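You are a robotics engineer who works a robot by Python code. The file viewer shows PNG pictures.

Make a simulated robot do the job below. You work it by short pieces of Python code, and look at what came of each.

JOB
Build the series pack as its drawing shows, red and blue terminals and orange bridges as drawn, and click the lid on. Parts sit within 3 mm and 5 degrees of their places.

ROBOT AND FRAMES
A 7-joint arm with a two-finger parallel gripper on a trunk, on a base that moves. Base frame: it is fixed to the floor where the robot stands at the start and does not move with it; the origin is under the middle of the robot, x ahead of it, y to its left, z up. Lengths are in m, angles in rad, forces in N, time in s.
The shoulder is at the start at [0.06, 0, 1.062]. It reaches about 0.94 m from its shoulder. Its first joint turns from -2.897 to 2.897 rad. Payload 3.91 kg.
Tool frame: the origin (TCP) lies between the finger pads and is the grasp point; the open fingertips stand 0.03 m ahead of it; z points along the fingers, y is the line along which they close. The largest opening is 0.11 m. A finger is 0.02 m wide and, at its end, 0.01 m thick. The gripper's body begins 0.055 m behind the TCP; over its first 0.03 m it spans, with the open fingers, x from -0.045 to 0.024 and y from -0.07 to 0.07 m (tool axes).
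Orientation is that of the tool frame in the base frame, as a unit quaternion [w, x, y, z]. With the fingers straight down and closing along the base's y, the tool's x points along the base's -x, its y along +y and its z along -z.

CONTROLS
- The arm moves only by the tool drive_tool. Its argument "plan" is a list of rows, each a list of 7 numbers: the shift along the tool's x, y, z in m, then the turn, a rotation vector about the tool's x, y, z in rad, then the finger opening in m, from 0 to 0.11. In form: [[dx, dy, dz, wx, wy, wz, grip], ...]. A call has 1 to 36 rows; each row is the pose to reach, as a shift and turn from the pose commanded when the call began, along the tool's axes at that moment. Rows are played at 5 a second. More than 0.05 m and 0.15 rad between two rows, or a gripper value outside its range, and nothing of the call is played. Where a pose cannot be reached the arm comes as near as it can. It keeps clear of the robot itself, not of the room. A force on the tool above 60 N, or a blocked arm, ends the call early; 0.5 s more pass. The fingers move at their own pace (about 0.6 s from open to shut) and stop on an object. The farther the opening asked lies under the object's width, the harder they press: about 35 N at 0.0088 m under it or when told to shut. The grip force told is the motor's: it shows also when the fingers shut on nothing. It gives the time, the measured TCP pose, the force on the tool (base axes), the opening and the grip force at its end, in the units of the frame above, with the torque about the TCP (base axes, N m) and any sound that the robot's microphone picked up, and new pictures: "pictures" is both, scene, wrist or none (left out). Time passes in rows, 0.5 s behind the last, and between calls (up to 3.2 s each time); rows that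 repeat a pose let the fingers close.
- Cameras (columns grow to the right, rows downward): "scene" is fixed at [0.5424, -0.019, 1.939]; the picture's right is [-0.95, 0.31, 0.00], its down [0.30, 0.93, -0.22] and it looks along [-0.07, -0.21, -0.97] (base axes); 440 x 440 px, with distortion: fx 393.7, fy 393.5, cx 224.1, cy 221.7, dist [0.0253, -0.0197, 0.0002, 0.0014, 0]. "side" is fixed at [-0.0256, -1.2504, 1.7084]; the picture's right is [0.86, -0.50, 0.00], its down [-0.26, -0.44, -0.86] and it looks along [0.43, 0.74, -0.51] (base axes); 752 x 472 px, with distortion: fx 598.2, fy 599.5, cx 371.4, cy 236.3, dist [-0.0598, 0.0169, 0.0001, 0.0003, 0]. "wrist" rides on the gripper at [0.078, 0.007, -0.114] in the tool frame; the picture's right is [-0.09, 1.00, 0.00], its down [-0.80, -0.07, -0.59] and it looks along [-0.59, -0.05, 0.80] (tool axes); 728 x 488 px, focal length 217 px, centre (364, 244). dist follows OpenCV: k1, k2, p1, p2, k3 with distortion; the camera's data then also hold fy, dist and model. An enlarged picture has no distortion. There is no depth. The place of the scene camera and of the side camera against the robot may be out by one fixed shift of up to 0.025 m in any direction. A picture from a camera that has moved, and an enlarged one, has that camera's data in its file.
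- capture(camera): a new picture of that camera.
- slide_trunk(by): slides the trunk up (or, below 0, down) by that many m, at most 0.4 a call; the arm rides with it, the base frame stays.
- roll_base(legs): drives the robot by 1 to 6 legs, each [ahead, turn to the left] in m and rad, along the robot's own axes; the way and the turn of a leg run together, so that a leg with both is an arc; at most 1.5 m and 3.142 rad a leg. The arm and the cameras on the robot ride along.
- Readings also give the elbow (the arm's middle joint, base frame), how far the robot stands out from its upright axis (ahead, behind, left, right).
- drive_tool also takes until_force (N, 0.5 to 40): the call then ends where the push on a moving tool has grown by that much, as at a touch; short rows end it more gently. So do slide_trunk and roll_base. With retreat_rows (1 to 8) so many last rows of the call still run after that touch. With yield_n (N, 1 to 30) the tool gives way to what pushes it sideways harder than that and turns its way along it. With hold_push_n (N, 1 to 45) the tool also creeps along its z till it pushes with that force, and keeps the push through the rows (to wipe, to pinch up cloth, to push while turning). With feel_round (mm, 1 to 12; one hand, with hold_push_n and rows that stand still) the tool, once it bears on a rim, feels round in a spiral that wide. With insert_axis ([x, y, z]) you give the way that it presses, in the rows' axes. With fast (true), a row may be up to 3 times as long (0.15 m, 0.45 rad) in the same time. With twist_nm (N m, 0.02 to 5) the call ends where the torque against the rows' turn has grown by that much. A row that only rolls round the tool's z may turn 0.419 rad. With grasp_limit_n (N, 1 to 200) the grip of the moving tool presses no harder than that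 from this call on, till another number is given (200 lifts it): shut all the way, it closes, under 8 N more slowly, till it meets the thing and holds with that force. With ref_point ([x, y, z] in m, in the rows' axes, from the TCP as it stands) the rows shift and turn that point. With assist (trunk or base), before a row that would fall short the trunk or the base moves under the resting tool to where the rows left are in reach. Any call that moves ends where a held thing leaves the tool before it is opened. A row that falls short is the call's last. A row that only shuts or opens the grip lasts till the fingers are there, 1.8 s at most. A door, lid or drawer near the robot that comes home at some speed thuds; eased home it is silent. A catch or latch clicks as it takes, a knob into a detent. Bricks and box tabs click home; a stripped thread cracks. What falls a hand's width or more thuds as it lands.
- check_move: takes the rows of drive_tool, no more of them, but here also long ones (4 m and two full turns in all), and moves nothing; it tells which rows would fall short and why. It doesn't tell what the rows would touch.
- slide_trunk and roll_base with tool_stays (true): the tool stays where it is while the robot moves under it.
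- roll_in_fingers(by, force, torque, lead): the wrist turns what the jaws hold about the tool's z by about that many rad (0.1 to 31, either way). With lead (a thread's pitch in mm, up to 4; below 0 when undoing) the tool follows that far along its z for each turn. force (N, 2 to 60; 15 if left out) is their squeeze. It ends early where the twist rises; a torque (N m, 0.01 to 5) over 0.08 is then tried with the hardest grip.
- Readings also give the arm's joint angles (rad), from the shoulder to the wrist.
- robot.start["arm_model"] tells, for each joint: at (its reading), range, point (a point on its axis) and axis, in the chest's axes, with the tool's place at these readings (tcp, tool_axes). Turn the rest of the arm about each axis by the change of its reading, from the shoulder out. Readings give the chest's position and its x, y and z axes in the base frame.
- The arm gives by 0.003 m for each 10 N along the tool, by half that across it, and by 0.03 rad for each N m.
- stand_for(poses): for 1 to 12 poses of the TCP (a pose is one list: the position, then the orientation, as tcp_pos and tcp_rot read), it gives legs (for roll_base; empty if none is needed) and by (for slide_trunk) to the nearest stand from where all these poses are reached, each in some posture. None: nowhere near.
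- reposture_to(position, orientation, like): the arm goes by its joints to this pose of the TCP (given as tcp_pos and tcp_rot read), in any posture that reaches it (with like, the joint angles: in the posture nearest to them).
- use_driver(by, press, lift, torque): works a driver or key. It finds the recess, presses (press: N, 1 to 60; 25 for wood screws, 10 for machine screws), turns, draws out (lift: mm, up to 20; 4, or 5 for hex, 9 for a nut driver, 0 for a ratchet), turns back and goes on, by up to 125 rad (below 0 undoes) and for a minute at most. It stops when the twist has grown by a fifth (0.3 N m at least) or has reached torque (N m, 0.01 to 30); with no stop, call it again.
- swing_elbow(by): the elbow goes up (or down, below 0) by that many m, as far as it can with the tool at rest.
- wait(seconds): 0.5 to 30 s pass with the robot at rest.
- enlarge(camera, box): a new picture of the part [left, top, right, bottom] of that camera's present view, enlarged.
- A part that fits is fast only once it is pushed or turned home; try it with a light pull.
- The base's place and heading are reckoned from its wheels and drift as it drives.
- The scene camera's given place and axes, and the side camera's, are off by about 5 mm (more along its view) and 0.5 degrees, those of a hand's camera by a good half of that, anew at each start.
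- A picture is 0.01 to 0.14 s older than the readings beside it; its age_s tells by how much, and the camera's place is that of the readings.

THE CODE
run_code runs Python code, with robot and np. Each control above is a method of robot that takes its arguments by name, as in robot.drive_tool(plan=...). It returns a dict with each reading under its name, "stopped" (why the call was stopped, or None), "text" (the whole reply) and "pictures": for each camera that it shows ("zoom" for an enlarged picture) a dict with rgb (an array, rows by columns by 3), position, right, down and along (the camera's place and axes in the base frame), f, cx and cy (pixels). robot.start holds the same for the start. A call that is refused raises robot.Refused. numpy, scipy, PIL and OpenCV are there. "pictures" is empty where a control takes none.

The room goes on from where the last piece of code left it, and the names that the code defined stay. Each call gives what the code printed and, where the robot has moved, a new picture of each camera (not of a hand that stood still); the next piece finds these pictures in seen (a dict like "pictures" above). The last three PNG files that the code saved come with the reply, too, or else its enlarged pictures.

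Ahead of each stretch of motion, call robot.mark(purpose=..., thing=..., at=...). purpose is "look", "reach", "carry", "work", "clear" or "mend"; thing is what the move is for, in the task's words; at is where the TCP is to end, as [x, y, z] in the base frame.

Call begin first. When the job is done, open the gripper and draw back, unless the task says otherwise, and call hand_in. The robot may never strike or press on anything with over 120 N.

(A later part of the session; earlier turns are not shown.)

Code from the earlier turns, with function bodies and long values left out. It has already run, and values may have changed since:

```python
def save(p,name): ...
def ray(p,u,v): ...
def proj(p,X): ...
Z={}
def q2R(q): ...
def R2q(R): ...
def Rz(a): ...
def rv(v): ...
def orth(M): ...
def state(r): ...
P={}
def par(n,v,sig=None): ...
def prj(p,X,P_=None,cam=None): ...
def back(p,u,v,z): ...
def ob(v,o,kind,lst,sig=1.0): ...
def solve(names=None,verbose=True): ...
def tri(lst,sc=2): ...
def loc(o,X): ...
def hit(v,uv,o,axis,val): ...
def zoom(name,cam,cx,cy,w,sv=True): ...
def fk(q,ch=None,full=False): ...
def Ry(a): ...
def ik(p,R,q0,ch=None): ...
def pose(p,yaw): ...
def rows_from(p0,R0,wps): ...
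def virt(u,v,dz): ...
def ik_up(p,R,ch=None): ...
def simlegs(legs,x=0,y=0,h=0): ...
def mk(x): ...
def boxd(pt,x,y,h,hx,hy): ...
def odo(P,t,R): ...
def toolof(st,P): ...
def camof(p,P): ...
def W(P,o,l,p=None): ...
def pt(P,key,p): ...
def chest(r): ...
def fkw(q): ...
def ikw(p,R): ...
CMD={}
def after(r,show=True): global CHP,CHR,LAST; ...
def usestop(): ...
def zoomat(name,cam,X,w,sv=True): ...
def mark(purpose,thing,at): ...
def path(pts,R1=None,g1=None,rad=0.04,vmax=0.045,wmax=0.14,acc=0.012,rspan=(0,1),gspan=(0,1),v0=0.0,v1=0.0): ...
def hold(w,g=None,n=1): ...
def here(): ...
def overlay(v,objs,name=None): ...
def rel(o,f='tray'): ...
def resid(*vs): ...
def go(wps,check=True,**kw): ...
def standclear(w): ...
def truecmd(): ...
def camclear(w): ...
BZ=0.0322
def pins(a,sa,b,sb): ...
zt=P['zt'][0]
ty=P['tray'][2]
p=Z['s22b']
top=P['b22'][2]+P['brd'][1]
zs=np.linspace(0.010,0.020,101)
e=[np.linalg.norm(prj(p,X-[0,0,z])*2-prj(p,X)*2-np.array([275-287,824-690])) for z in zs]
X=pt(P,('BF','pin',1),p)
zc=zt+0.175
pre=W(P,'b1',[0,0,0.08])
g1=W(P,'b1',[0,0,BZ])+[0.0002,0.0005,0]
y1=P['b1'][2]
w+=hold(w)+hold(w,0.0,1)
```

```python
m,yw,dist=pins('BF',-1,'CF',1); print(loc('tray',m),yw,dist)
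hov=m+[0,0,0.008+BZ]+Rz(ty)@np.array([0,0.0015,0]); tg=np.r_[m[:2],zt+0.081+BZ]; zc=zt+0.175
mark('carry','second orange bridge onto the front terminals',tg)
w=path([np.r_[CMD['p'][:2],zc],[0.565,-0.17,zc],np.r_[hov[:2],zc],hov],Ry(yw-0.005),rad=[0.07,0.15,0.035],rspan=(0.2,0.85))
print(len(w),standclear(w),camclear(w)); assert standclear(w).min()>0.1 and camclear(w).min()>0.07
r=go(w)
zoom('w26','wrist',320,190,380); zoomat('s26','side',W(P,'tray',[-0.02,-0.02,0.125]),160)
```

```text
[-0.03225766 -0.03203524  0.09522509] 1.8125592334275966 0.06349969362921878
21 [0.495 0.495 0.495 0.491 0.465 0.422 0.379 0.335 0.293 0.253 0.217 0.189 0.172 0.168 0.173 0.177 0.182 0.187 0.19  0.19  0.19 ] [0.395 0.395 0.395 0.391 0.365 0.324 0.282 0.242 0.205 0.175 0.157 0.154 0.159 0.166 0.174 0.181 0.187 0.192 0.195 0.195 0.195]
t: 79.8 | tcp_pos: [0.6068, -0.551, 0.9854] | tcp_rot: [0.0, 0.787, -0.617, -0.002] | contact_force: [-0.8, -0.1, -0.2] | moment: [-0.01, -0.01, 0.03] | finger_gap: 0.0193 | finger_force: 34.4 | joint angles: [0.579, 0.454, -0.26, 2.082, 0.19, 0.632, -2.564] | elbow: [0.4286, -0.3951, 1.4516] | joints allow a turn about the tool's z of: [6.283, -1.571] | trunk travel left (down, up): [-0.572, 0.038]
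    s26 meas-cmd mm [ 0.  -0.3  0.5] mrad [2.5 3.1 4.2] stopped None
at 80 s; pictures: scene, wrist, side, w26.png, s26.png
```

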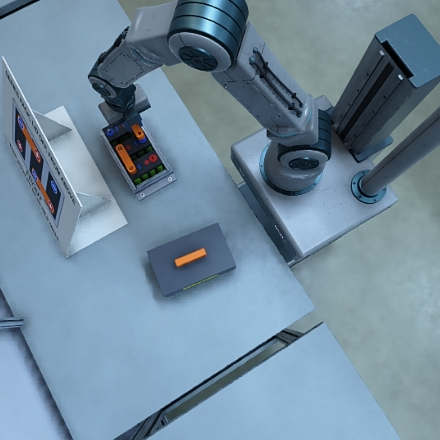

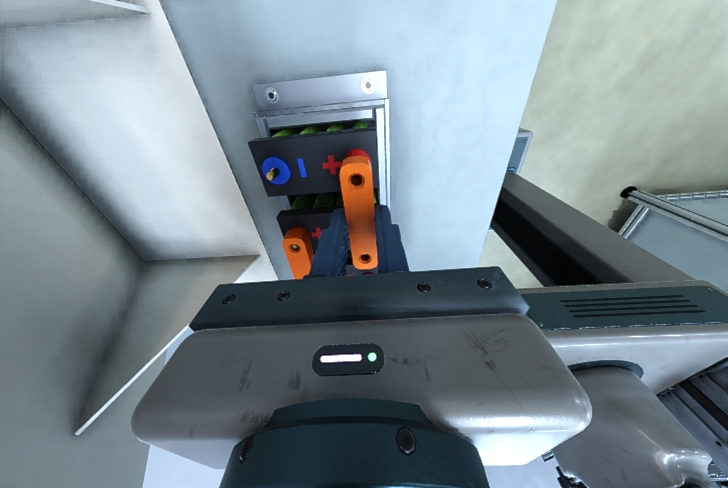

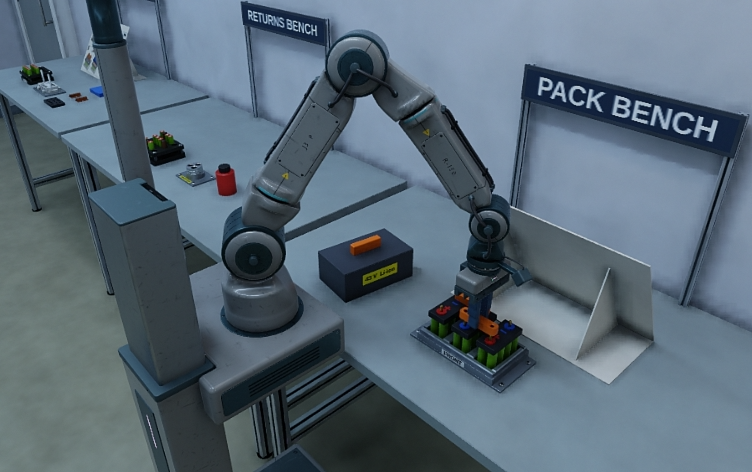

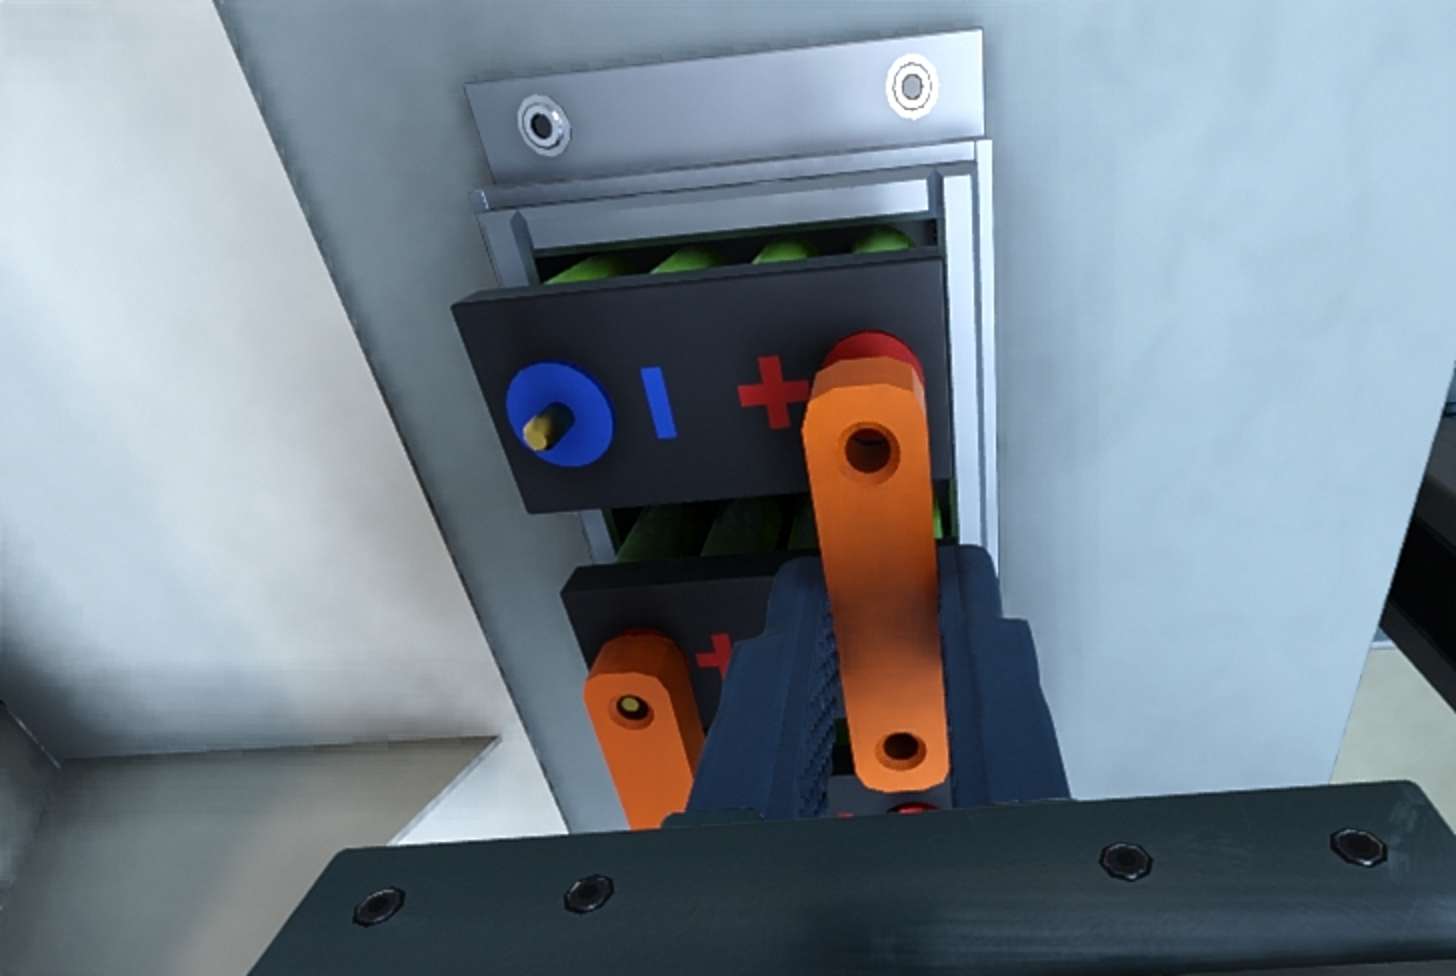

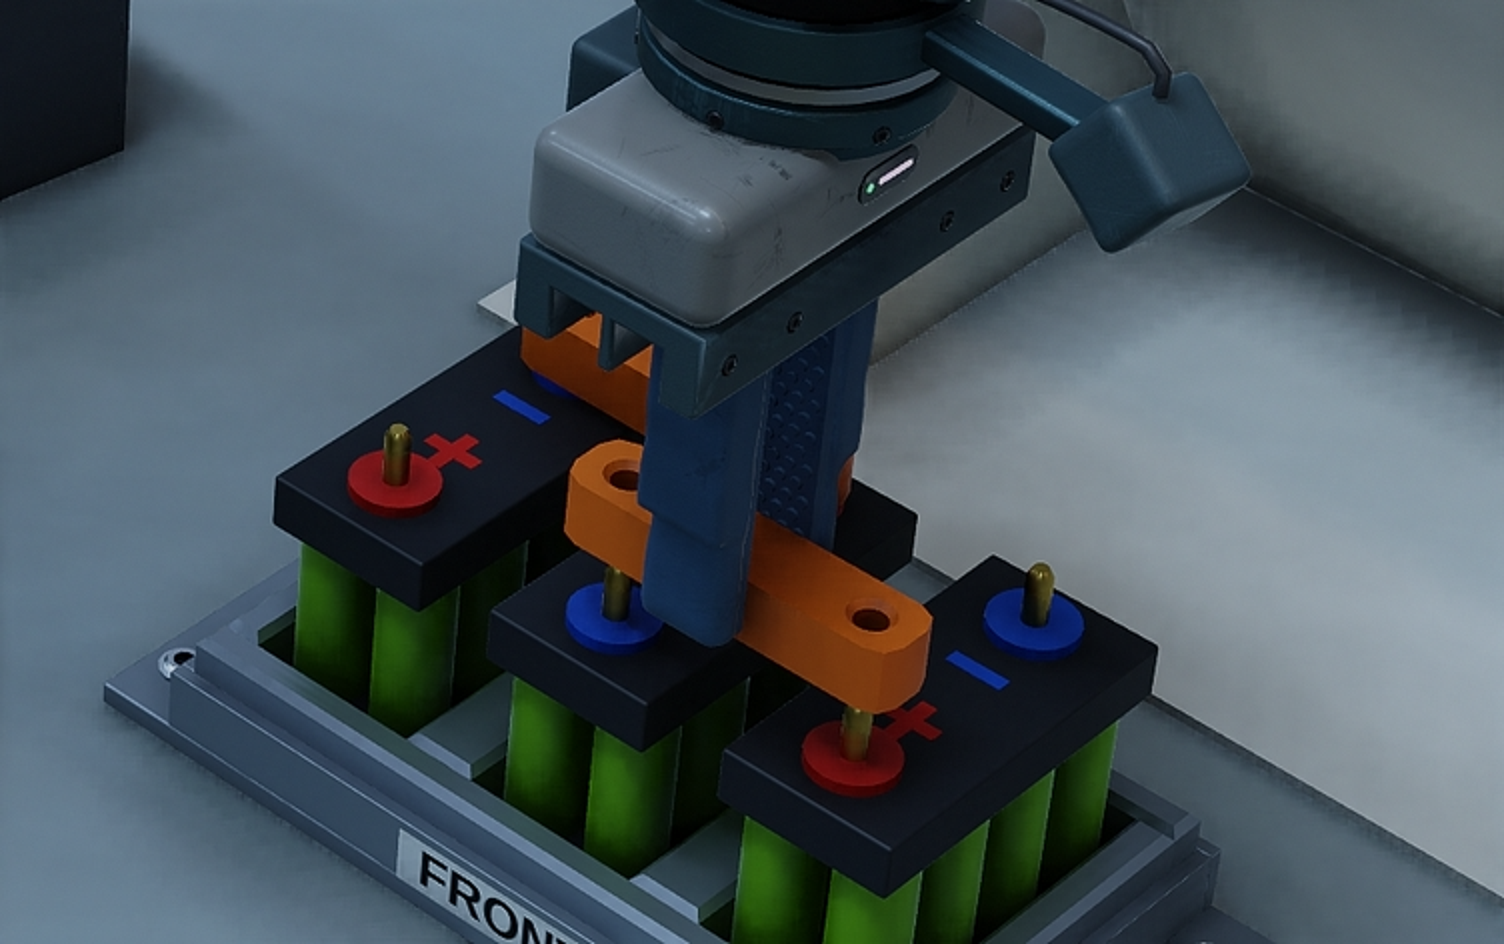

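```python
par('b26',np.r_[m+[0,0,0.008],yw,0,0],[1,1,1,1,0.005,0.005])
ob('w26','b26','h',[((-1,),(869,454)),((1,),(901,750))]); ob('s26','b26','h',[((-1,),(871,615)),((1,),(627,475))])
ob('w26','CF','pin',[((-1,),(536,439))]); ob('w26','BF','pin',[((1,),(630,704))])
ob('w26','CF','c',[((-1,1,1),(451,306)),((1,1,1),(942,257)),((-1,-1,1),(528,514))]); ob('w26','BF','c',[((1,-1,1),(561,593))])
ob('w26','tray','tc',[((1,-1),(464,84)),((-1,-1),(982,28))]); ob('w26','tray','ts',[((1,-1),(541,124)),((-1,-1),(912,86))])
ob('s26','g','gs',[((1,1),(729,365)),((1,2),(795,323)),((-1,2),(947,222)),((-1,1),(1008,181))])
solve(verbose=False); zt=P['zt'][0]; ty=P['tray'][2]; resid('w26','s26')
for k in ['zt','s26','tray','brd']: print(k,np.round(P[k],4))
l,y=rel('b26'); rel('b22'); m,yw,dist=pins('BF',-1,'CF',1); print('pins',np.round(loc('tray',m)*1000,2),'yaw diff mrad',(yw-P['b26'][3])*1000); truecmd()
```

```text
w26 b26h-1[-0.1 -0.1] b26h1[0.1 0.3] CFpin-1[0.1 0.6] BFpin1[ 0.1 -0. ] CFc-111[-0.6 -0.2] CFc111[0.4 0.3] CFc-1-11[0.3 0.3] BFc1-11[-0.8 -0.2] traytc1-1[-0.  -0.3] traytc-1-1[ 0.2 -0.4] trayts1-1[-0.2  0.5] trayts-1-1[ 0.7 -0.1]
s26 b26h-1[-0.1 -0. ] b26h1[0.2 0.3] ggs11[0.1 0.4] ggs12[-0.3 -0.3] ggs-12[-0.1 -0.3] ggs-11[-0.3  0.1]
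zt [0.8494]
s26 [ 0.0001 -0.0001  0.0006 -0.0001  0.0004 -0.0004]
tray [ 0.6311 -0.5136  0.2335]
brd [0.032  0.0152]
b26 in tray mm [-32.48 -32.16 103.37] yaw mrad 1.1 tilt [-0.1 -0. ]
b22 in tray mm [31.44 32.49 81.95] yaw mrad -16.1 tilt [-0.7  0. ]
pins [-32.3  -32.07  95.24] yaw diff mrad 6.6852340425331835
true-cmd (tray axes) [ 0.1 -0.4  1.2] [3.1 2.9 3.8]
at 80 s; pictures: none, as the robot has not moved
```

```python
d=Rz(ty)@np.array([0.0004,-0.0001,0]); p0=CMD['p'].copy(); dz=l[2]-0.0819; R1=Rz(0.007)@CMD['R']
w=[(p0+d-[0,0,z],R1,0.0) for i,z in enumerate([0.003,0.0065,0.010,0.0135,0.017,0.020,dz+0.0015,dz+0.005])]
r=go(w,until_force=25)
zoom('w27','wrist',320,190,380); zoomat('s27','side',W(P,'tray',[-0.02,-0.02,0.11]),160); zoomat('c27','scene',W(P,'lid',[0,0,0.08]),100,False); overlay('c27',[('lid','lid')])
```

```text
t: 81.6 | tcp_pos: [0.6063, -0.5503, 0.9643] | tcp_rot: [0.001, 0.789, -0.614, -0.001] | contact_force: [0.0, 0.9, 17.9] | moment: [0.04, 0.08, 0.0] | finger_gap: 0.0193 | finger_force: 35.0 | joint angles: [0.578, 0.506, -0.265, 2.087, 0.23, 0.579, -2.606] | elbow: [0.4474, -0.4013, 1.4422] | joints allow a turn about the tool's z of: [6.283, -1.571] | trunk travel left (down, up): [-0.572, 0.038]
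    s27 meas-cmd mm [-0.9  0.4  5.9] mrad [-0.3  2.8  4.4] stopped None
at 82 s; pictures: scene, wrist, side, w27.png, s27.png, c27.png
```

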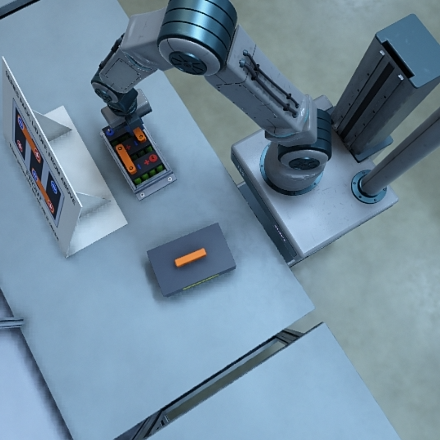

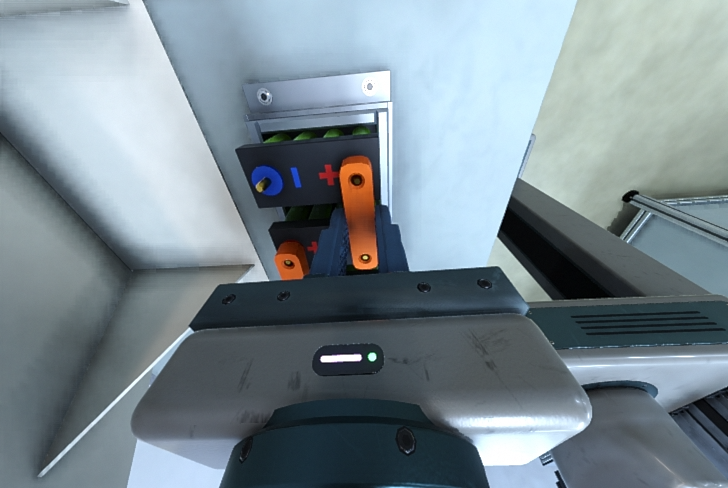

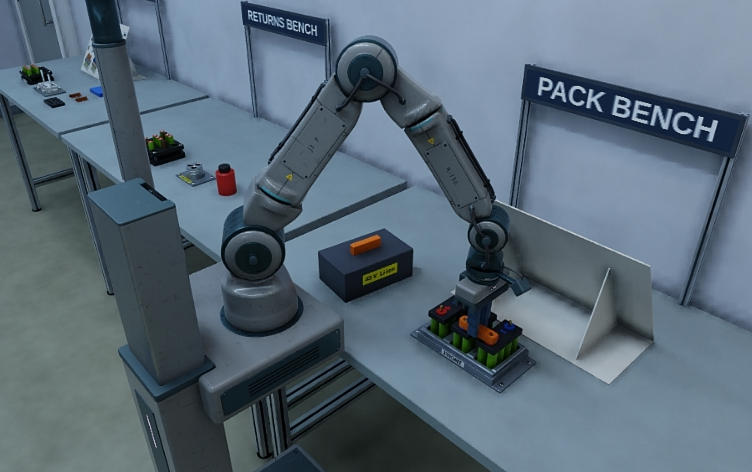

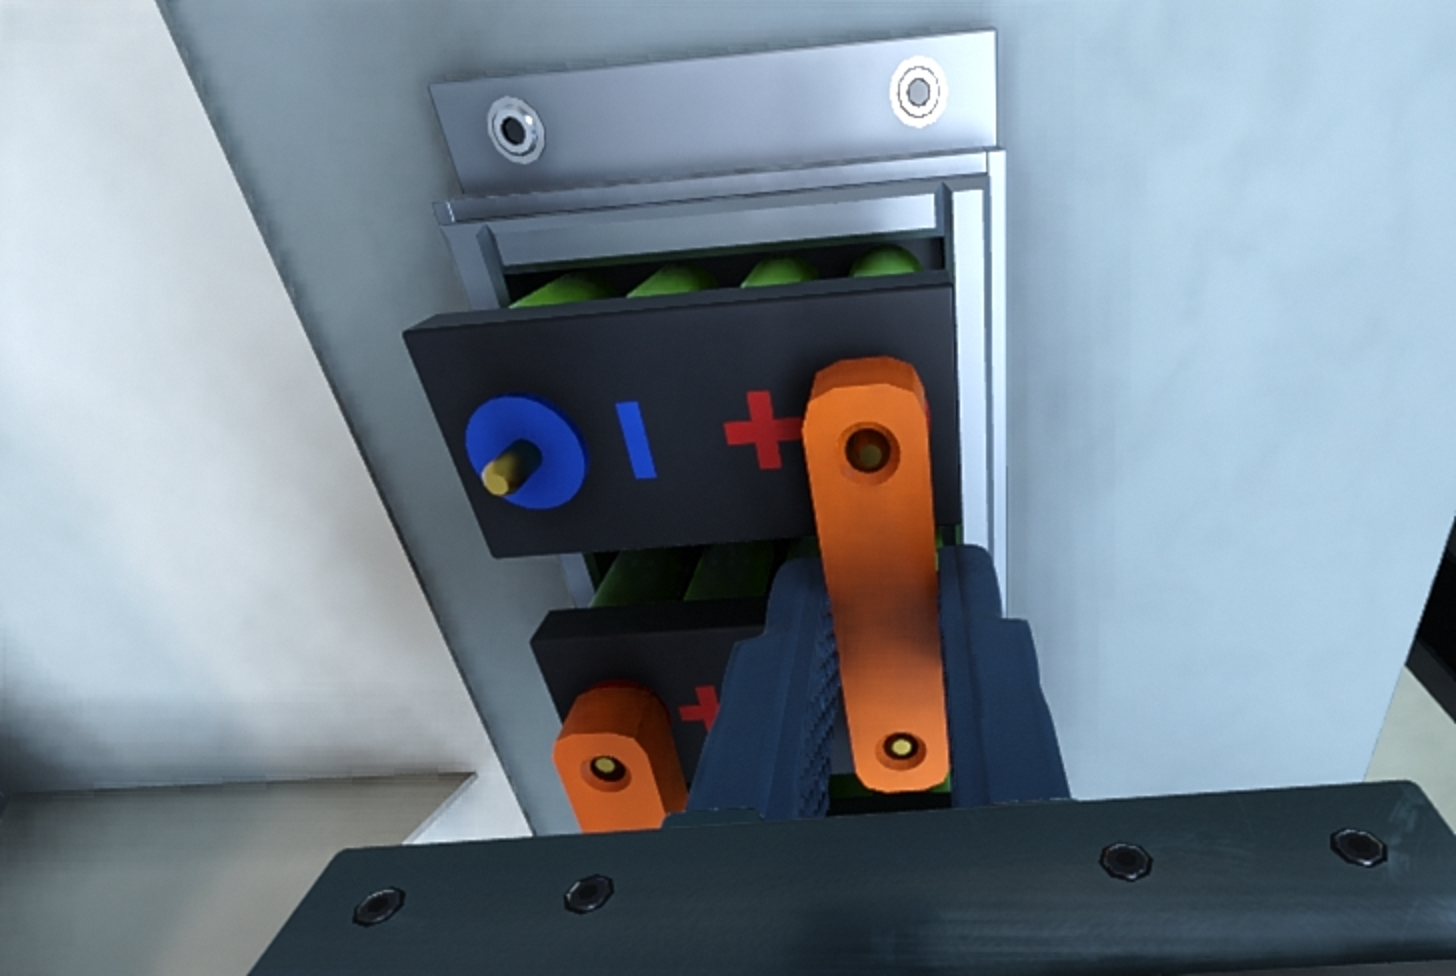

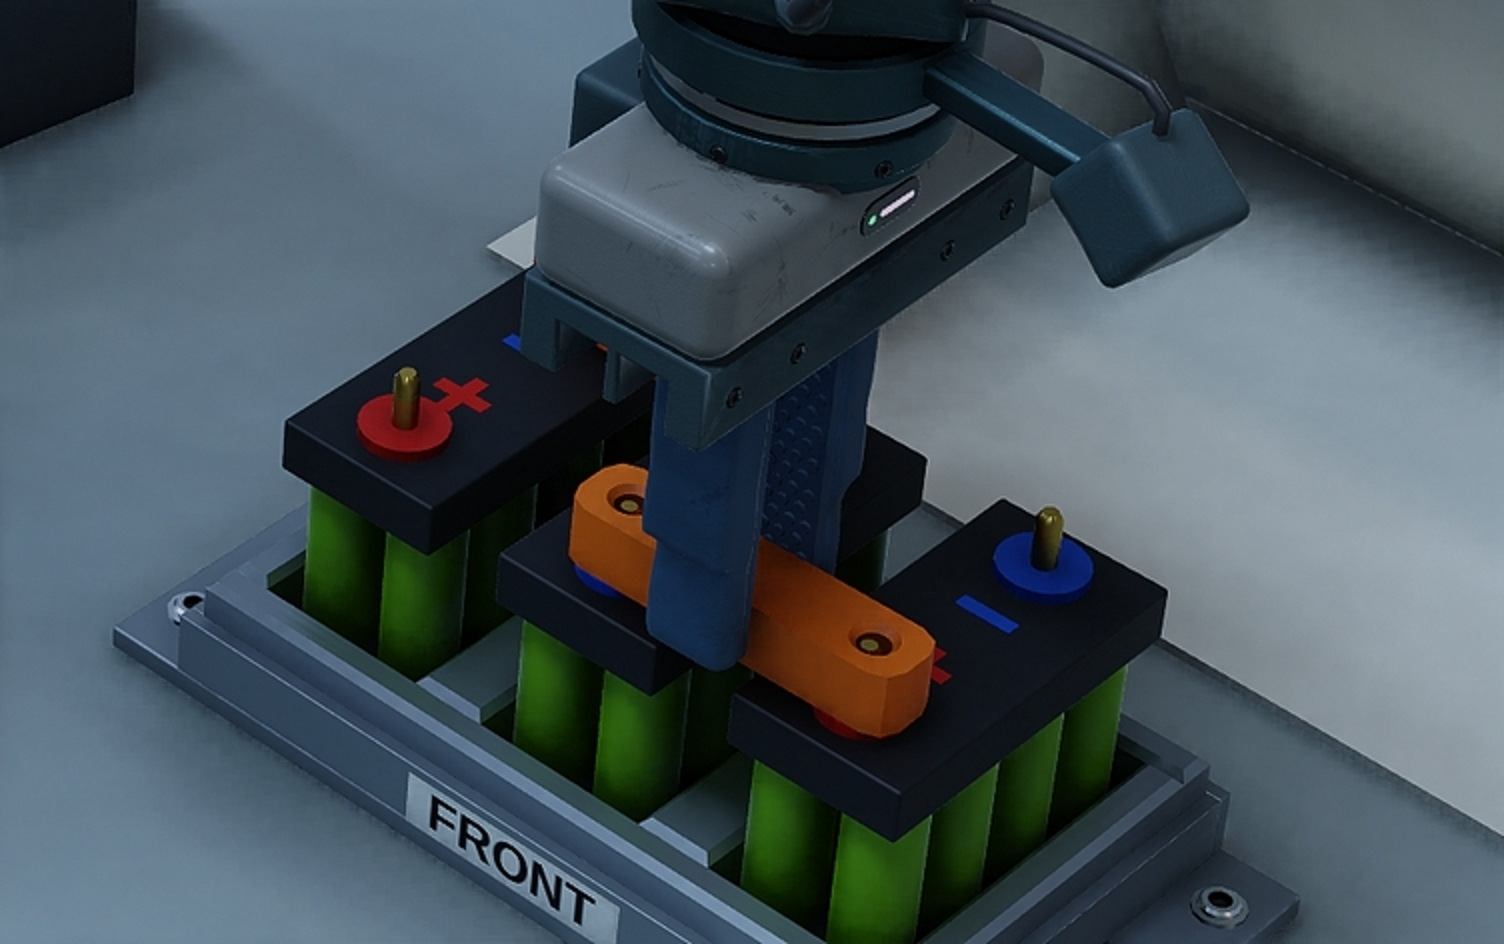

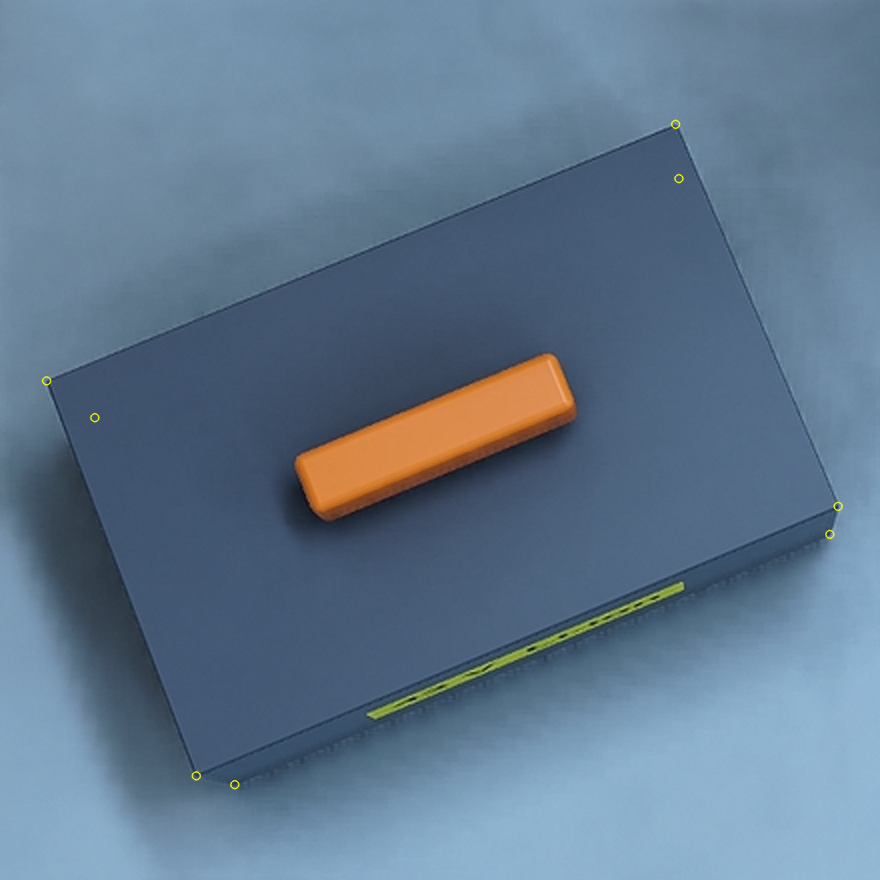

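```python
zc=zt+0.18; LZ=0.1112; yl=P['lid'][2]; pre=W(P,'lid',[0,0,0.158]); gl=W(P,'lid',[0,0,LZ])
mark('clear','second orange bridge',np.r_[CMD['p'][:2],zc])
r=go([(CMD['p']+[0,0,0.005],CMD['R'],0.04)])
w=path([np.r_[CMD['p'][:2],zc],np.r_[pre[:2],zc],pre],Ry(yl),0.04,rad=[0.03,0.05],rspan=(0.1,0.95))
print(len(w),standclear(w),camclear(w)); assert standclear(w).min()>0.1 and camclear(w).min()>0.07
mark('reach','lid',gl)
r=go(w)
zoom('w29','wrist',364,180,520); zoomat('s29','side',W(P,'tray',[0,0,0.06]),140); zoomat('c29','scene',W(P,'tray',[0,0.0,0.045]),100)
```

```text
t: 82.4 | tcp_pos: [0.606, -0.5513, 0.9617] | tcp_rot: [0.0, 0.789, -0.614, -0.002] | contact_force: [0.4, -0.4, 0.7] | moment: [0.02, 0.01, 0.0] | finger_gap: 0.0405 | finger_force: 0.0 | joint angles: [0.579, 0.506, -0.262, 2.091, 0.23, 0.574, -2.606] | elbow: [0.4451, -0.3995, 1.4414] | joints allow a turn about the tool's z of: [6.283, -1.571] | trunk travel left (down, up): [-0.572, 0.038]
    s28 meas-cmd mm [-1.2 -0.6 -1.7] mrad [2.5 3.2 4.4] stopped None
18 [0.19  0.19  0.189 0.185 0.182 0.178 0.175 0.173 0.17  0.167 0.167 0.17  0.178 0.19  0.208 0.226 0.237 0.238] [0.194 0.194 0.197 0.208 0.218 0.228 0.238 0.247 0.254 0.26  0.264 0.267 0.274 0.285 0.302 0.32  0.329 0.329]
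t: 86.5 | tcp_pos: [0.5682, -0.1672, 1.0076] | tcp_rot: [-0.001, -0.042, 0.999, -0.001] | contact_force: [-0.1, -0.7, -0.5] | moment: [-0.03, -0.02, -0.02] | finger_gap: 0.0405 | finger_force: 0.0 | joint angles: [-0.562, 0.267, -0.384, 2.318, 0.178, 0.586, 0.175] | elbow: [0.3545, -0.2309, 1.4799] | joints allow a turn about the tool's z of: [3.84, -4.538] | trunk travel left (down, up): [-0.572, 0.038]
    s29 meas-cmd mm [0.6 0.2 0.2] mrad [-2.1  1.9  2. ] stopped None
at 86 s; pictures: scene, wrist, side, w29.png, s29.png, c29.png
```

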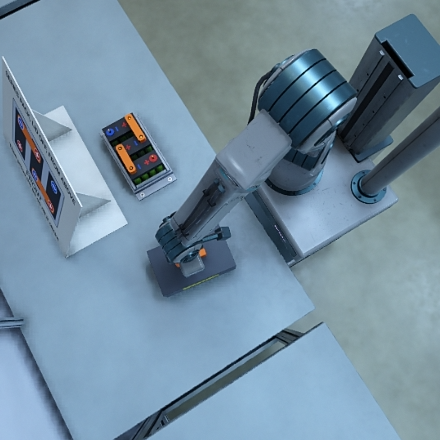

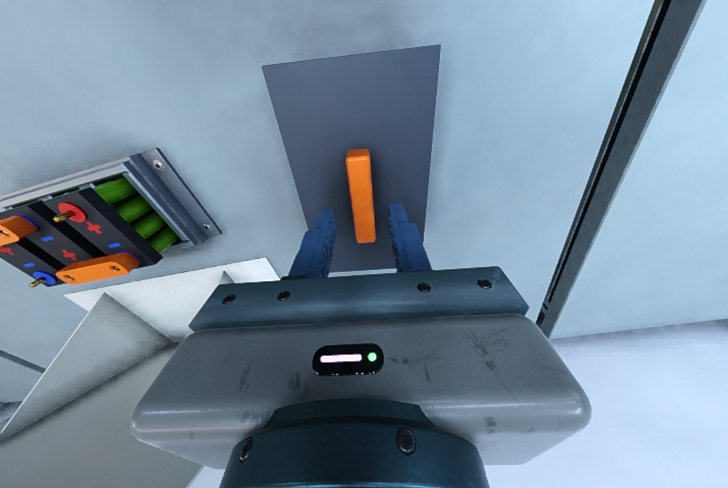

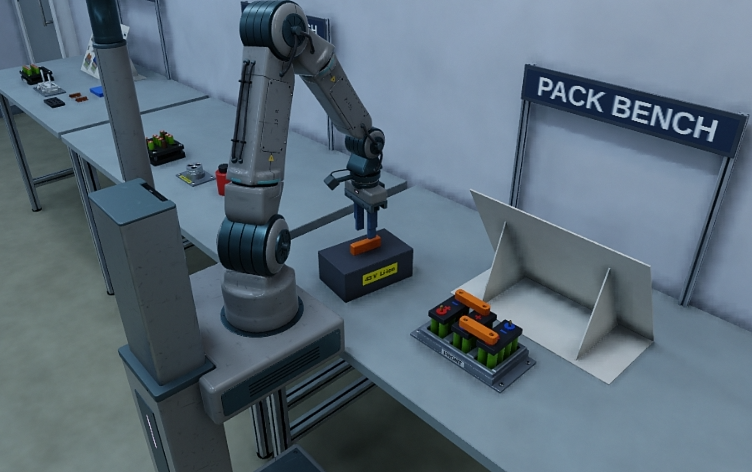

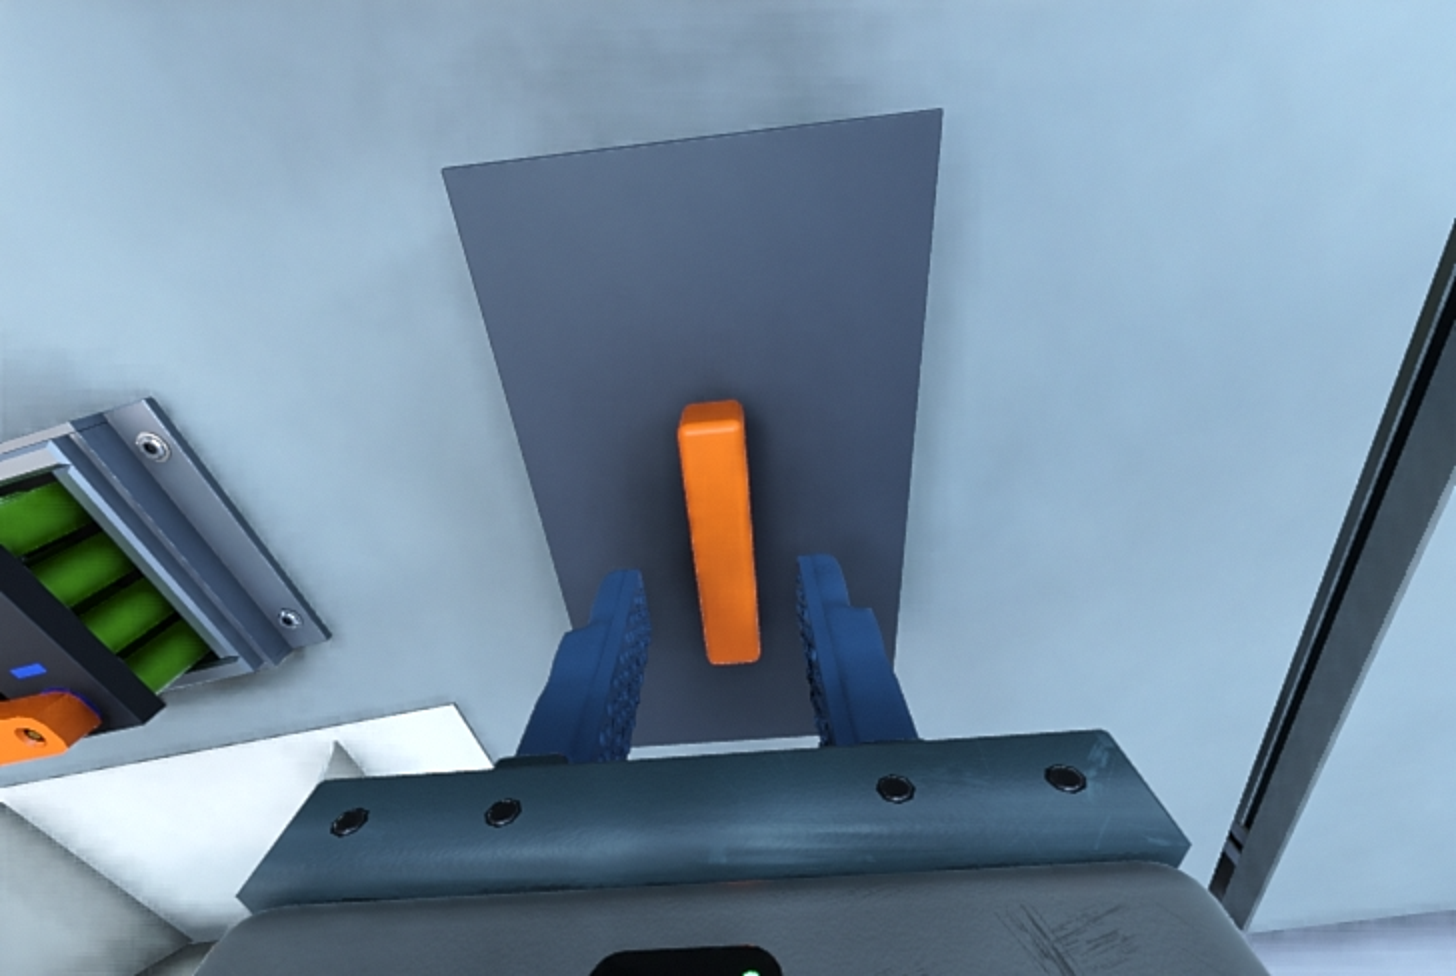

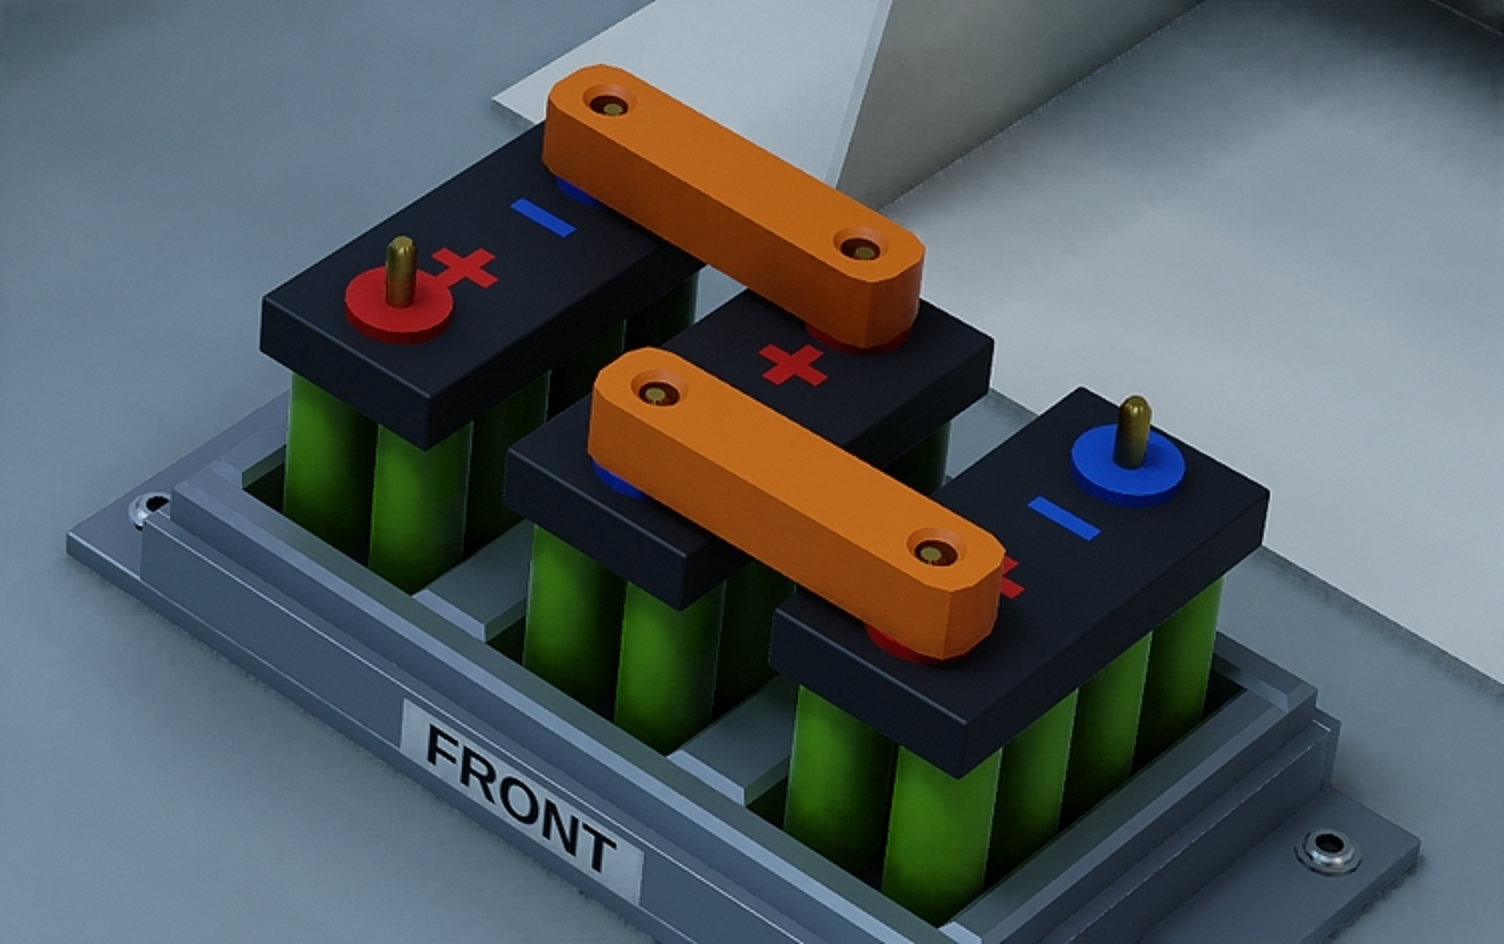

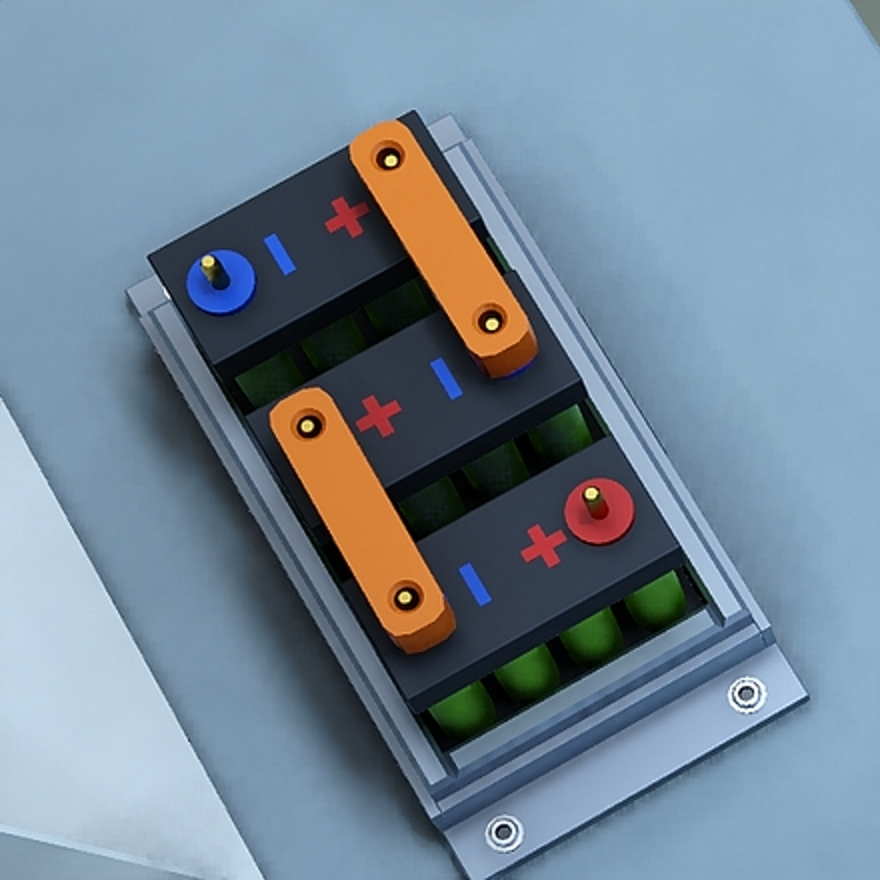

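```python
ob('w29','lid','lc',[((-1,-1,1),(442,169)),((-1,1,1),(943,108))]); ob('w29','tray','ts',[((-1,1),(150,447)),((1,1),(286,620))])
for n,src,a,b in [('bF1','b22',[((-1,),(859,244)),((1,),(608,101))],[((-1,),(308,424)),((1,),(406,597))]),('bF2','b26',[((-1,),(936,547)),((1,),(659,388))],[((-1,),(389,157)),((1,),(490,321))])]:
    v=P[src].copy(); v[2]=zt+0.082; par(n,v,[1,1,1,1,0.05,0.001]); ob('s29',n,'h',a); ob('c29',n,'h',b)
solve(['s29','lid','bF1','bF2'],verbose=False); resid('w29'); rel('bF1'); rel('bF2'); print(P['lid'],P['lidd']); truecmd()
gl=W(P,'lid',[0,0,LZ]); yl=P['lid'][2]
assert np.linalg.norm(gl[:2]-CMD['p'][:2])<0.003
w=path([gl+[0,0,0.025],gl],Ry(yl),0.040,acc=0.006,rad=0.01); w+=hold(w)+hold(w,0.0,1)
r=go(w)
zoom('w30','wrist',364,180,520,False); usestop(); overlay('w30',[('lid','lid')])
```

```text
w29 lidlc-1-11[-0.7 -0.7] lidlc-111[ 0.  -0.2] trayts-11[-0.3  0.1] trayts11[0.3 0.4]
bF1 in tray mm [31.26 32.46 82.1 ] yaw mrad -19.7 tilt [-4.   0.8]
bF2 in tray mm [-32.12 -32.98  81.94] yaw mrad 8.6 tilt [-2.2  0.5]
[ 0.56765217 -0.16739798  0.08211768] [0.09923826 0.06137089 0.07975403]
true-cmd (tray axes) [-0.3 -0.1  0.4] [-2.3  3.5  2.5]
t: 88.5 | tcp_pos: [0.5668, -0.1673, 0.9607] | tcp_rot: [-0.001, -0.042, 0.999, 0.0] | contact_force: [1.5, -0.5, 0.1] | mean force: [-0.19, -0.07, 0.64] | moment: [-0.03, 0.03, -0.01] | finger_gap: 0.0177 | finger_force: 35.0 | joint angles: [-0.497, 0.382, -0.316, 2.346, 0.271, 0.447, 0.091] | elbow: [0.3886, -0.2085, 1.4645] | joints allow a turn about the tool's z of: [3.84, -4.538] | trunk travel left (down, up): [-0.572, 0.038]
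    s30 meas-cmd mm [-0.9  0.1  0.1] mrad [-0.1  2.   1.9] stopped None
at 89 s; pictures: scene, wrist, side, w30.png
```

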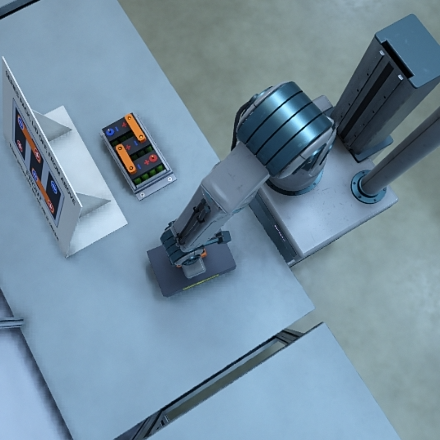

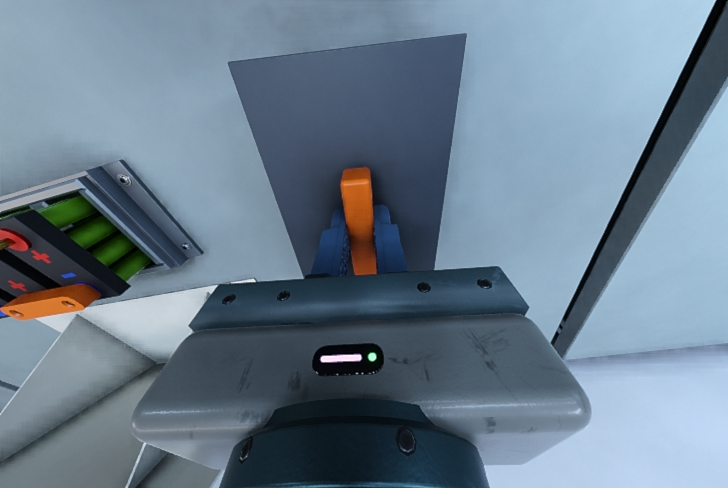

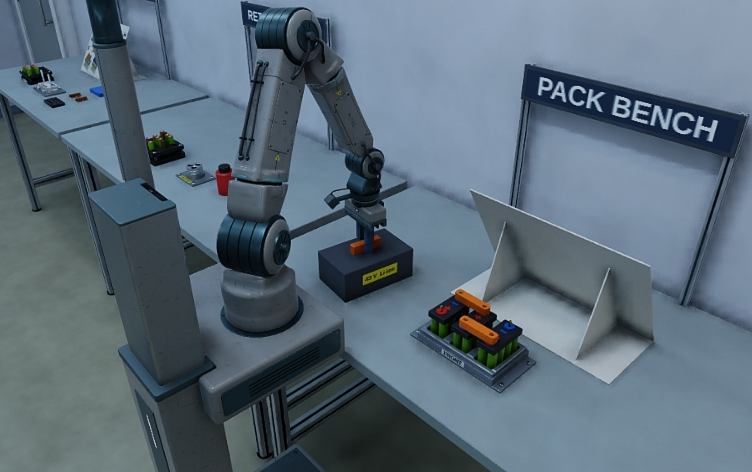

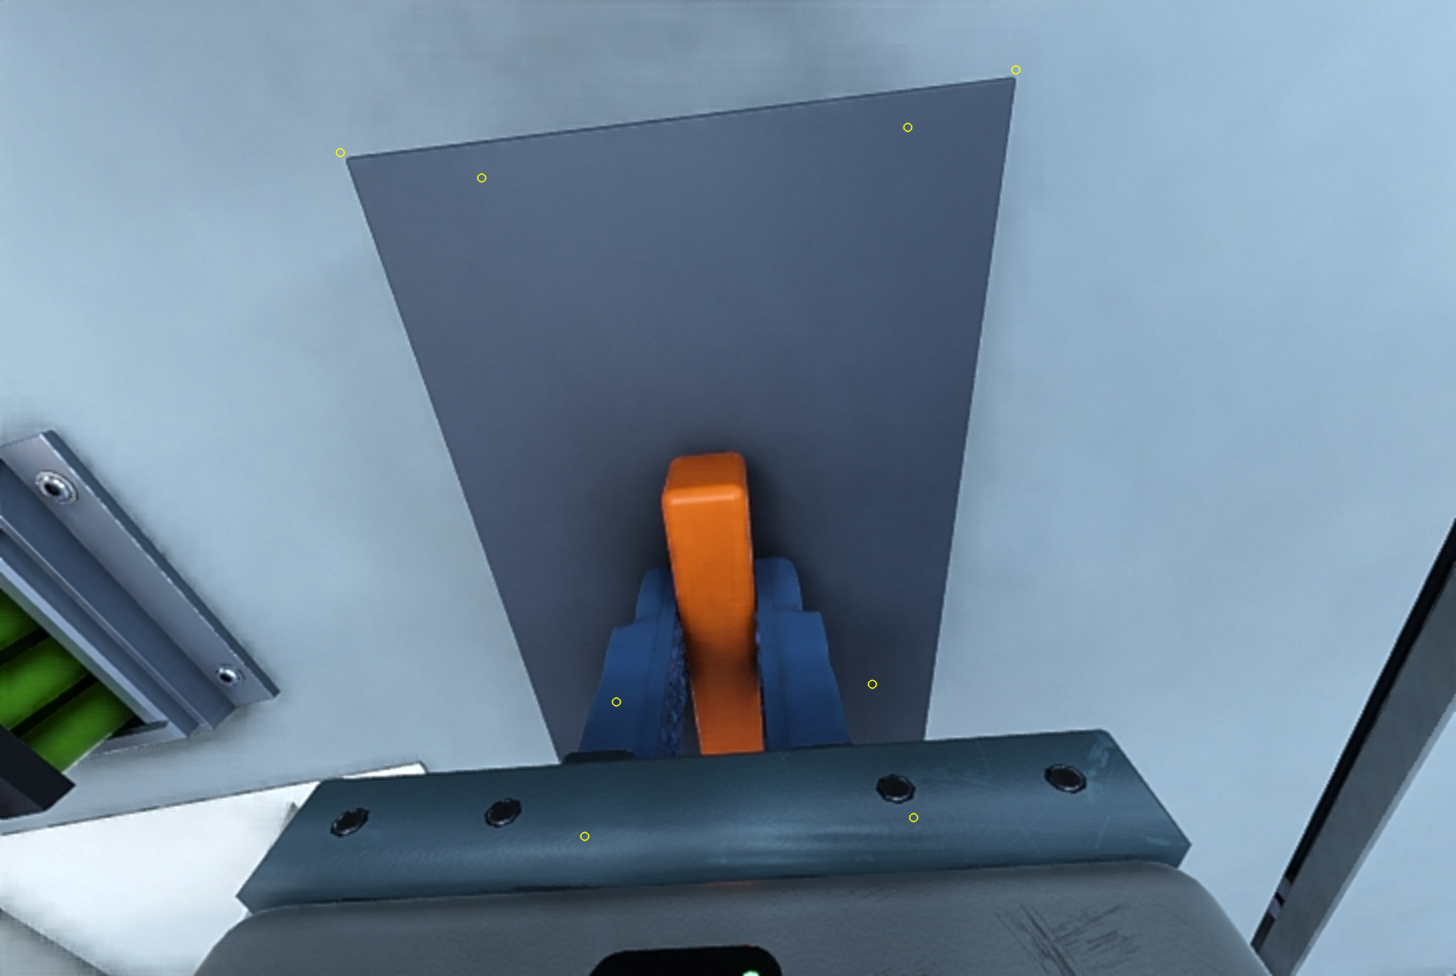

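```python
yL=ty-np.pi/2; zc=zt+LZ+0.143; hov=W(P,'tray',[0,0.0008,0.042+LZ]); tg=W(P,'tray',[0,0,0.0215+LZ])
mark('carry','lid onto the pack',tg)
w=path([np.r_[CMD['p'][:2],zc],[0.578,-0.34,zc],np.r_[hov[:2],zc],hov],Ry(yL),rad=[0.08,0.08,0.04],rspan=(0.08,0.76),vmax=0.04,acc=0.007)
cs=np.array([[a*0.0993,b*0.0614,0] for a in(1,-1) for b in(1,-1)])
cl=min(standclear([(p+R@c,) for c in np.vstack([cs,(cs[0]+cs[2])/2,(cs[1]+cs[3])/2])]).min() for p,R,g in w)
print(len(w),cl,camclear(w).min()); assert cl>0.04 and camclear(w).min()>0.07
for p,R,g in w[-8:]: print(np.round(loc('tray',p)-[0,0,LZ],3),round(np.arctan2(-R[1,0],-R[0,0])-yL,3))
r=go(w)
zoom('w31','wrist',364,180,520); zoomat('s31','side',W(P,'tray',[0,0,0.075]),200); zoomat('c31','scene',W(P,'tray',[0,0.0,0.075]),120)
```

```text
21 0.058 0.153
[-0.005  0.082  0.143] 0.092
[-0.003  0.043  0.143] 0.0
[-0.001  0.009  0.131] 0.0
[0.    0.001 0.101] 0.0
[0.    0.001 0.076] 0.0
[0.    0.001 0.058] 0.0
[0.    0.001 0.047] 0.0
[0.    0.001 0.042] 0.0
t: 93.1 | tcp_pos: [0.6312, -0.513, 1.0021] | tcp_rot: [-0.002, 0.617, 0.787, 0.001] | contact_force: [-0.3, 0.3, -2.5] | moment: [0.01, 0.02, 0.01] | finger_gap: 0.0177 | finger_force: 35.3 | joint angles: [0.117, 0.508, -0.705, 2.066, 0.49, 0.74, 0.414] | elbow: [0.4596, -0.3182, 1.4461] | joints allow a turn about the tool's z of: [3.142, -4.887] | trunk travel left (down, up): [-0.572, 0.038]
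    s31 meas-cmd mm [ 0.2 -0.2 -0.5] mrad [4.  1.9 7.5] stopped None
at 93 s; pictures: scene, wrist, side, w31.png, s31.png, c31.png
```

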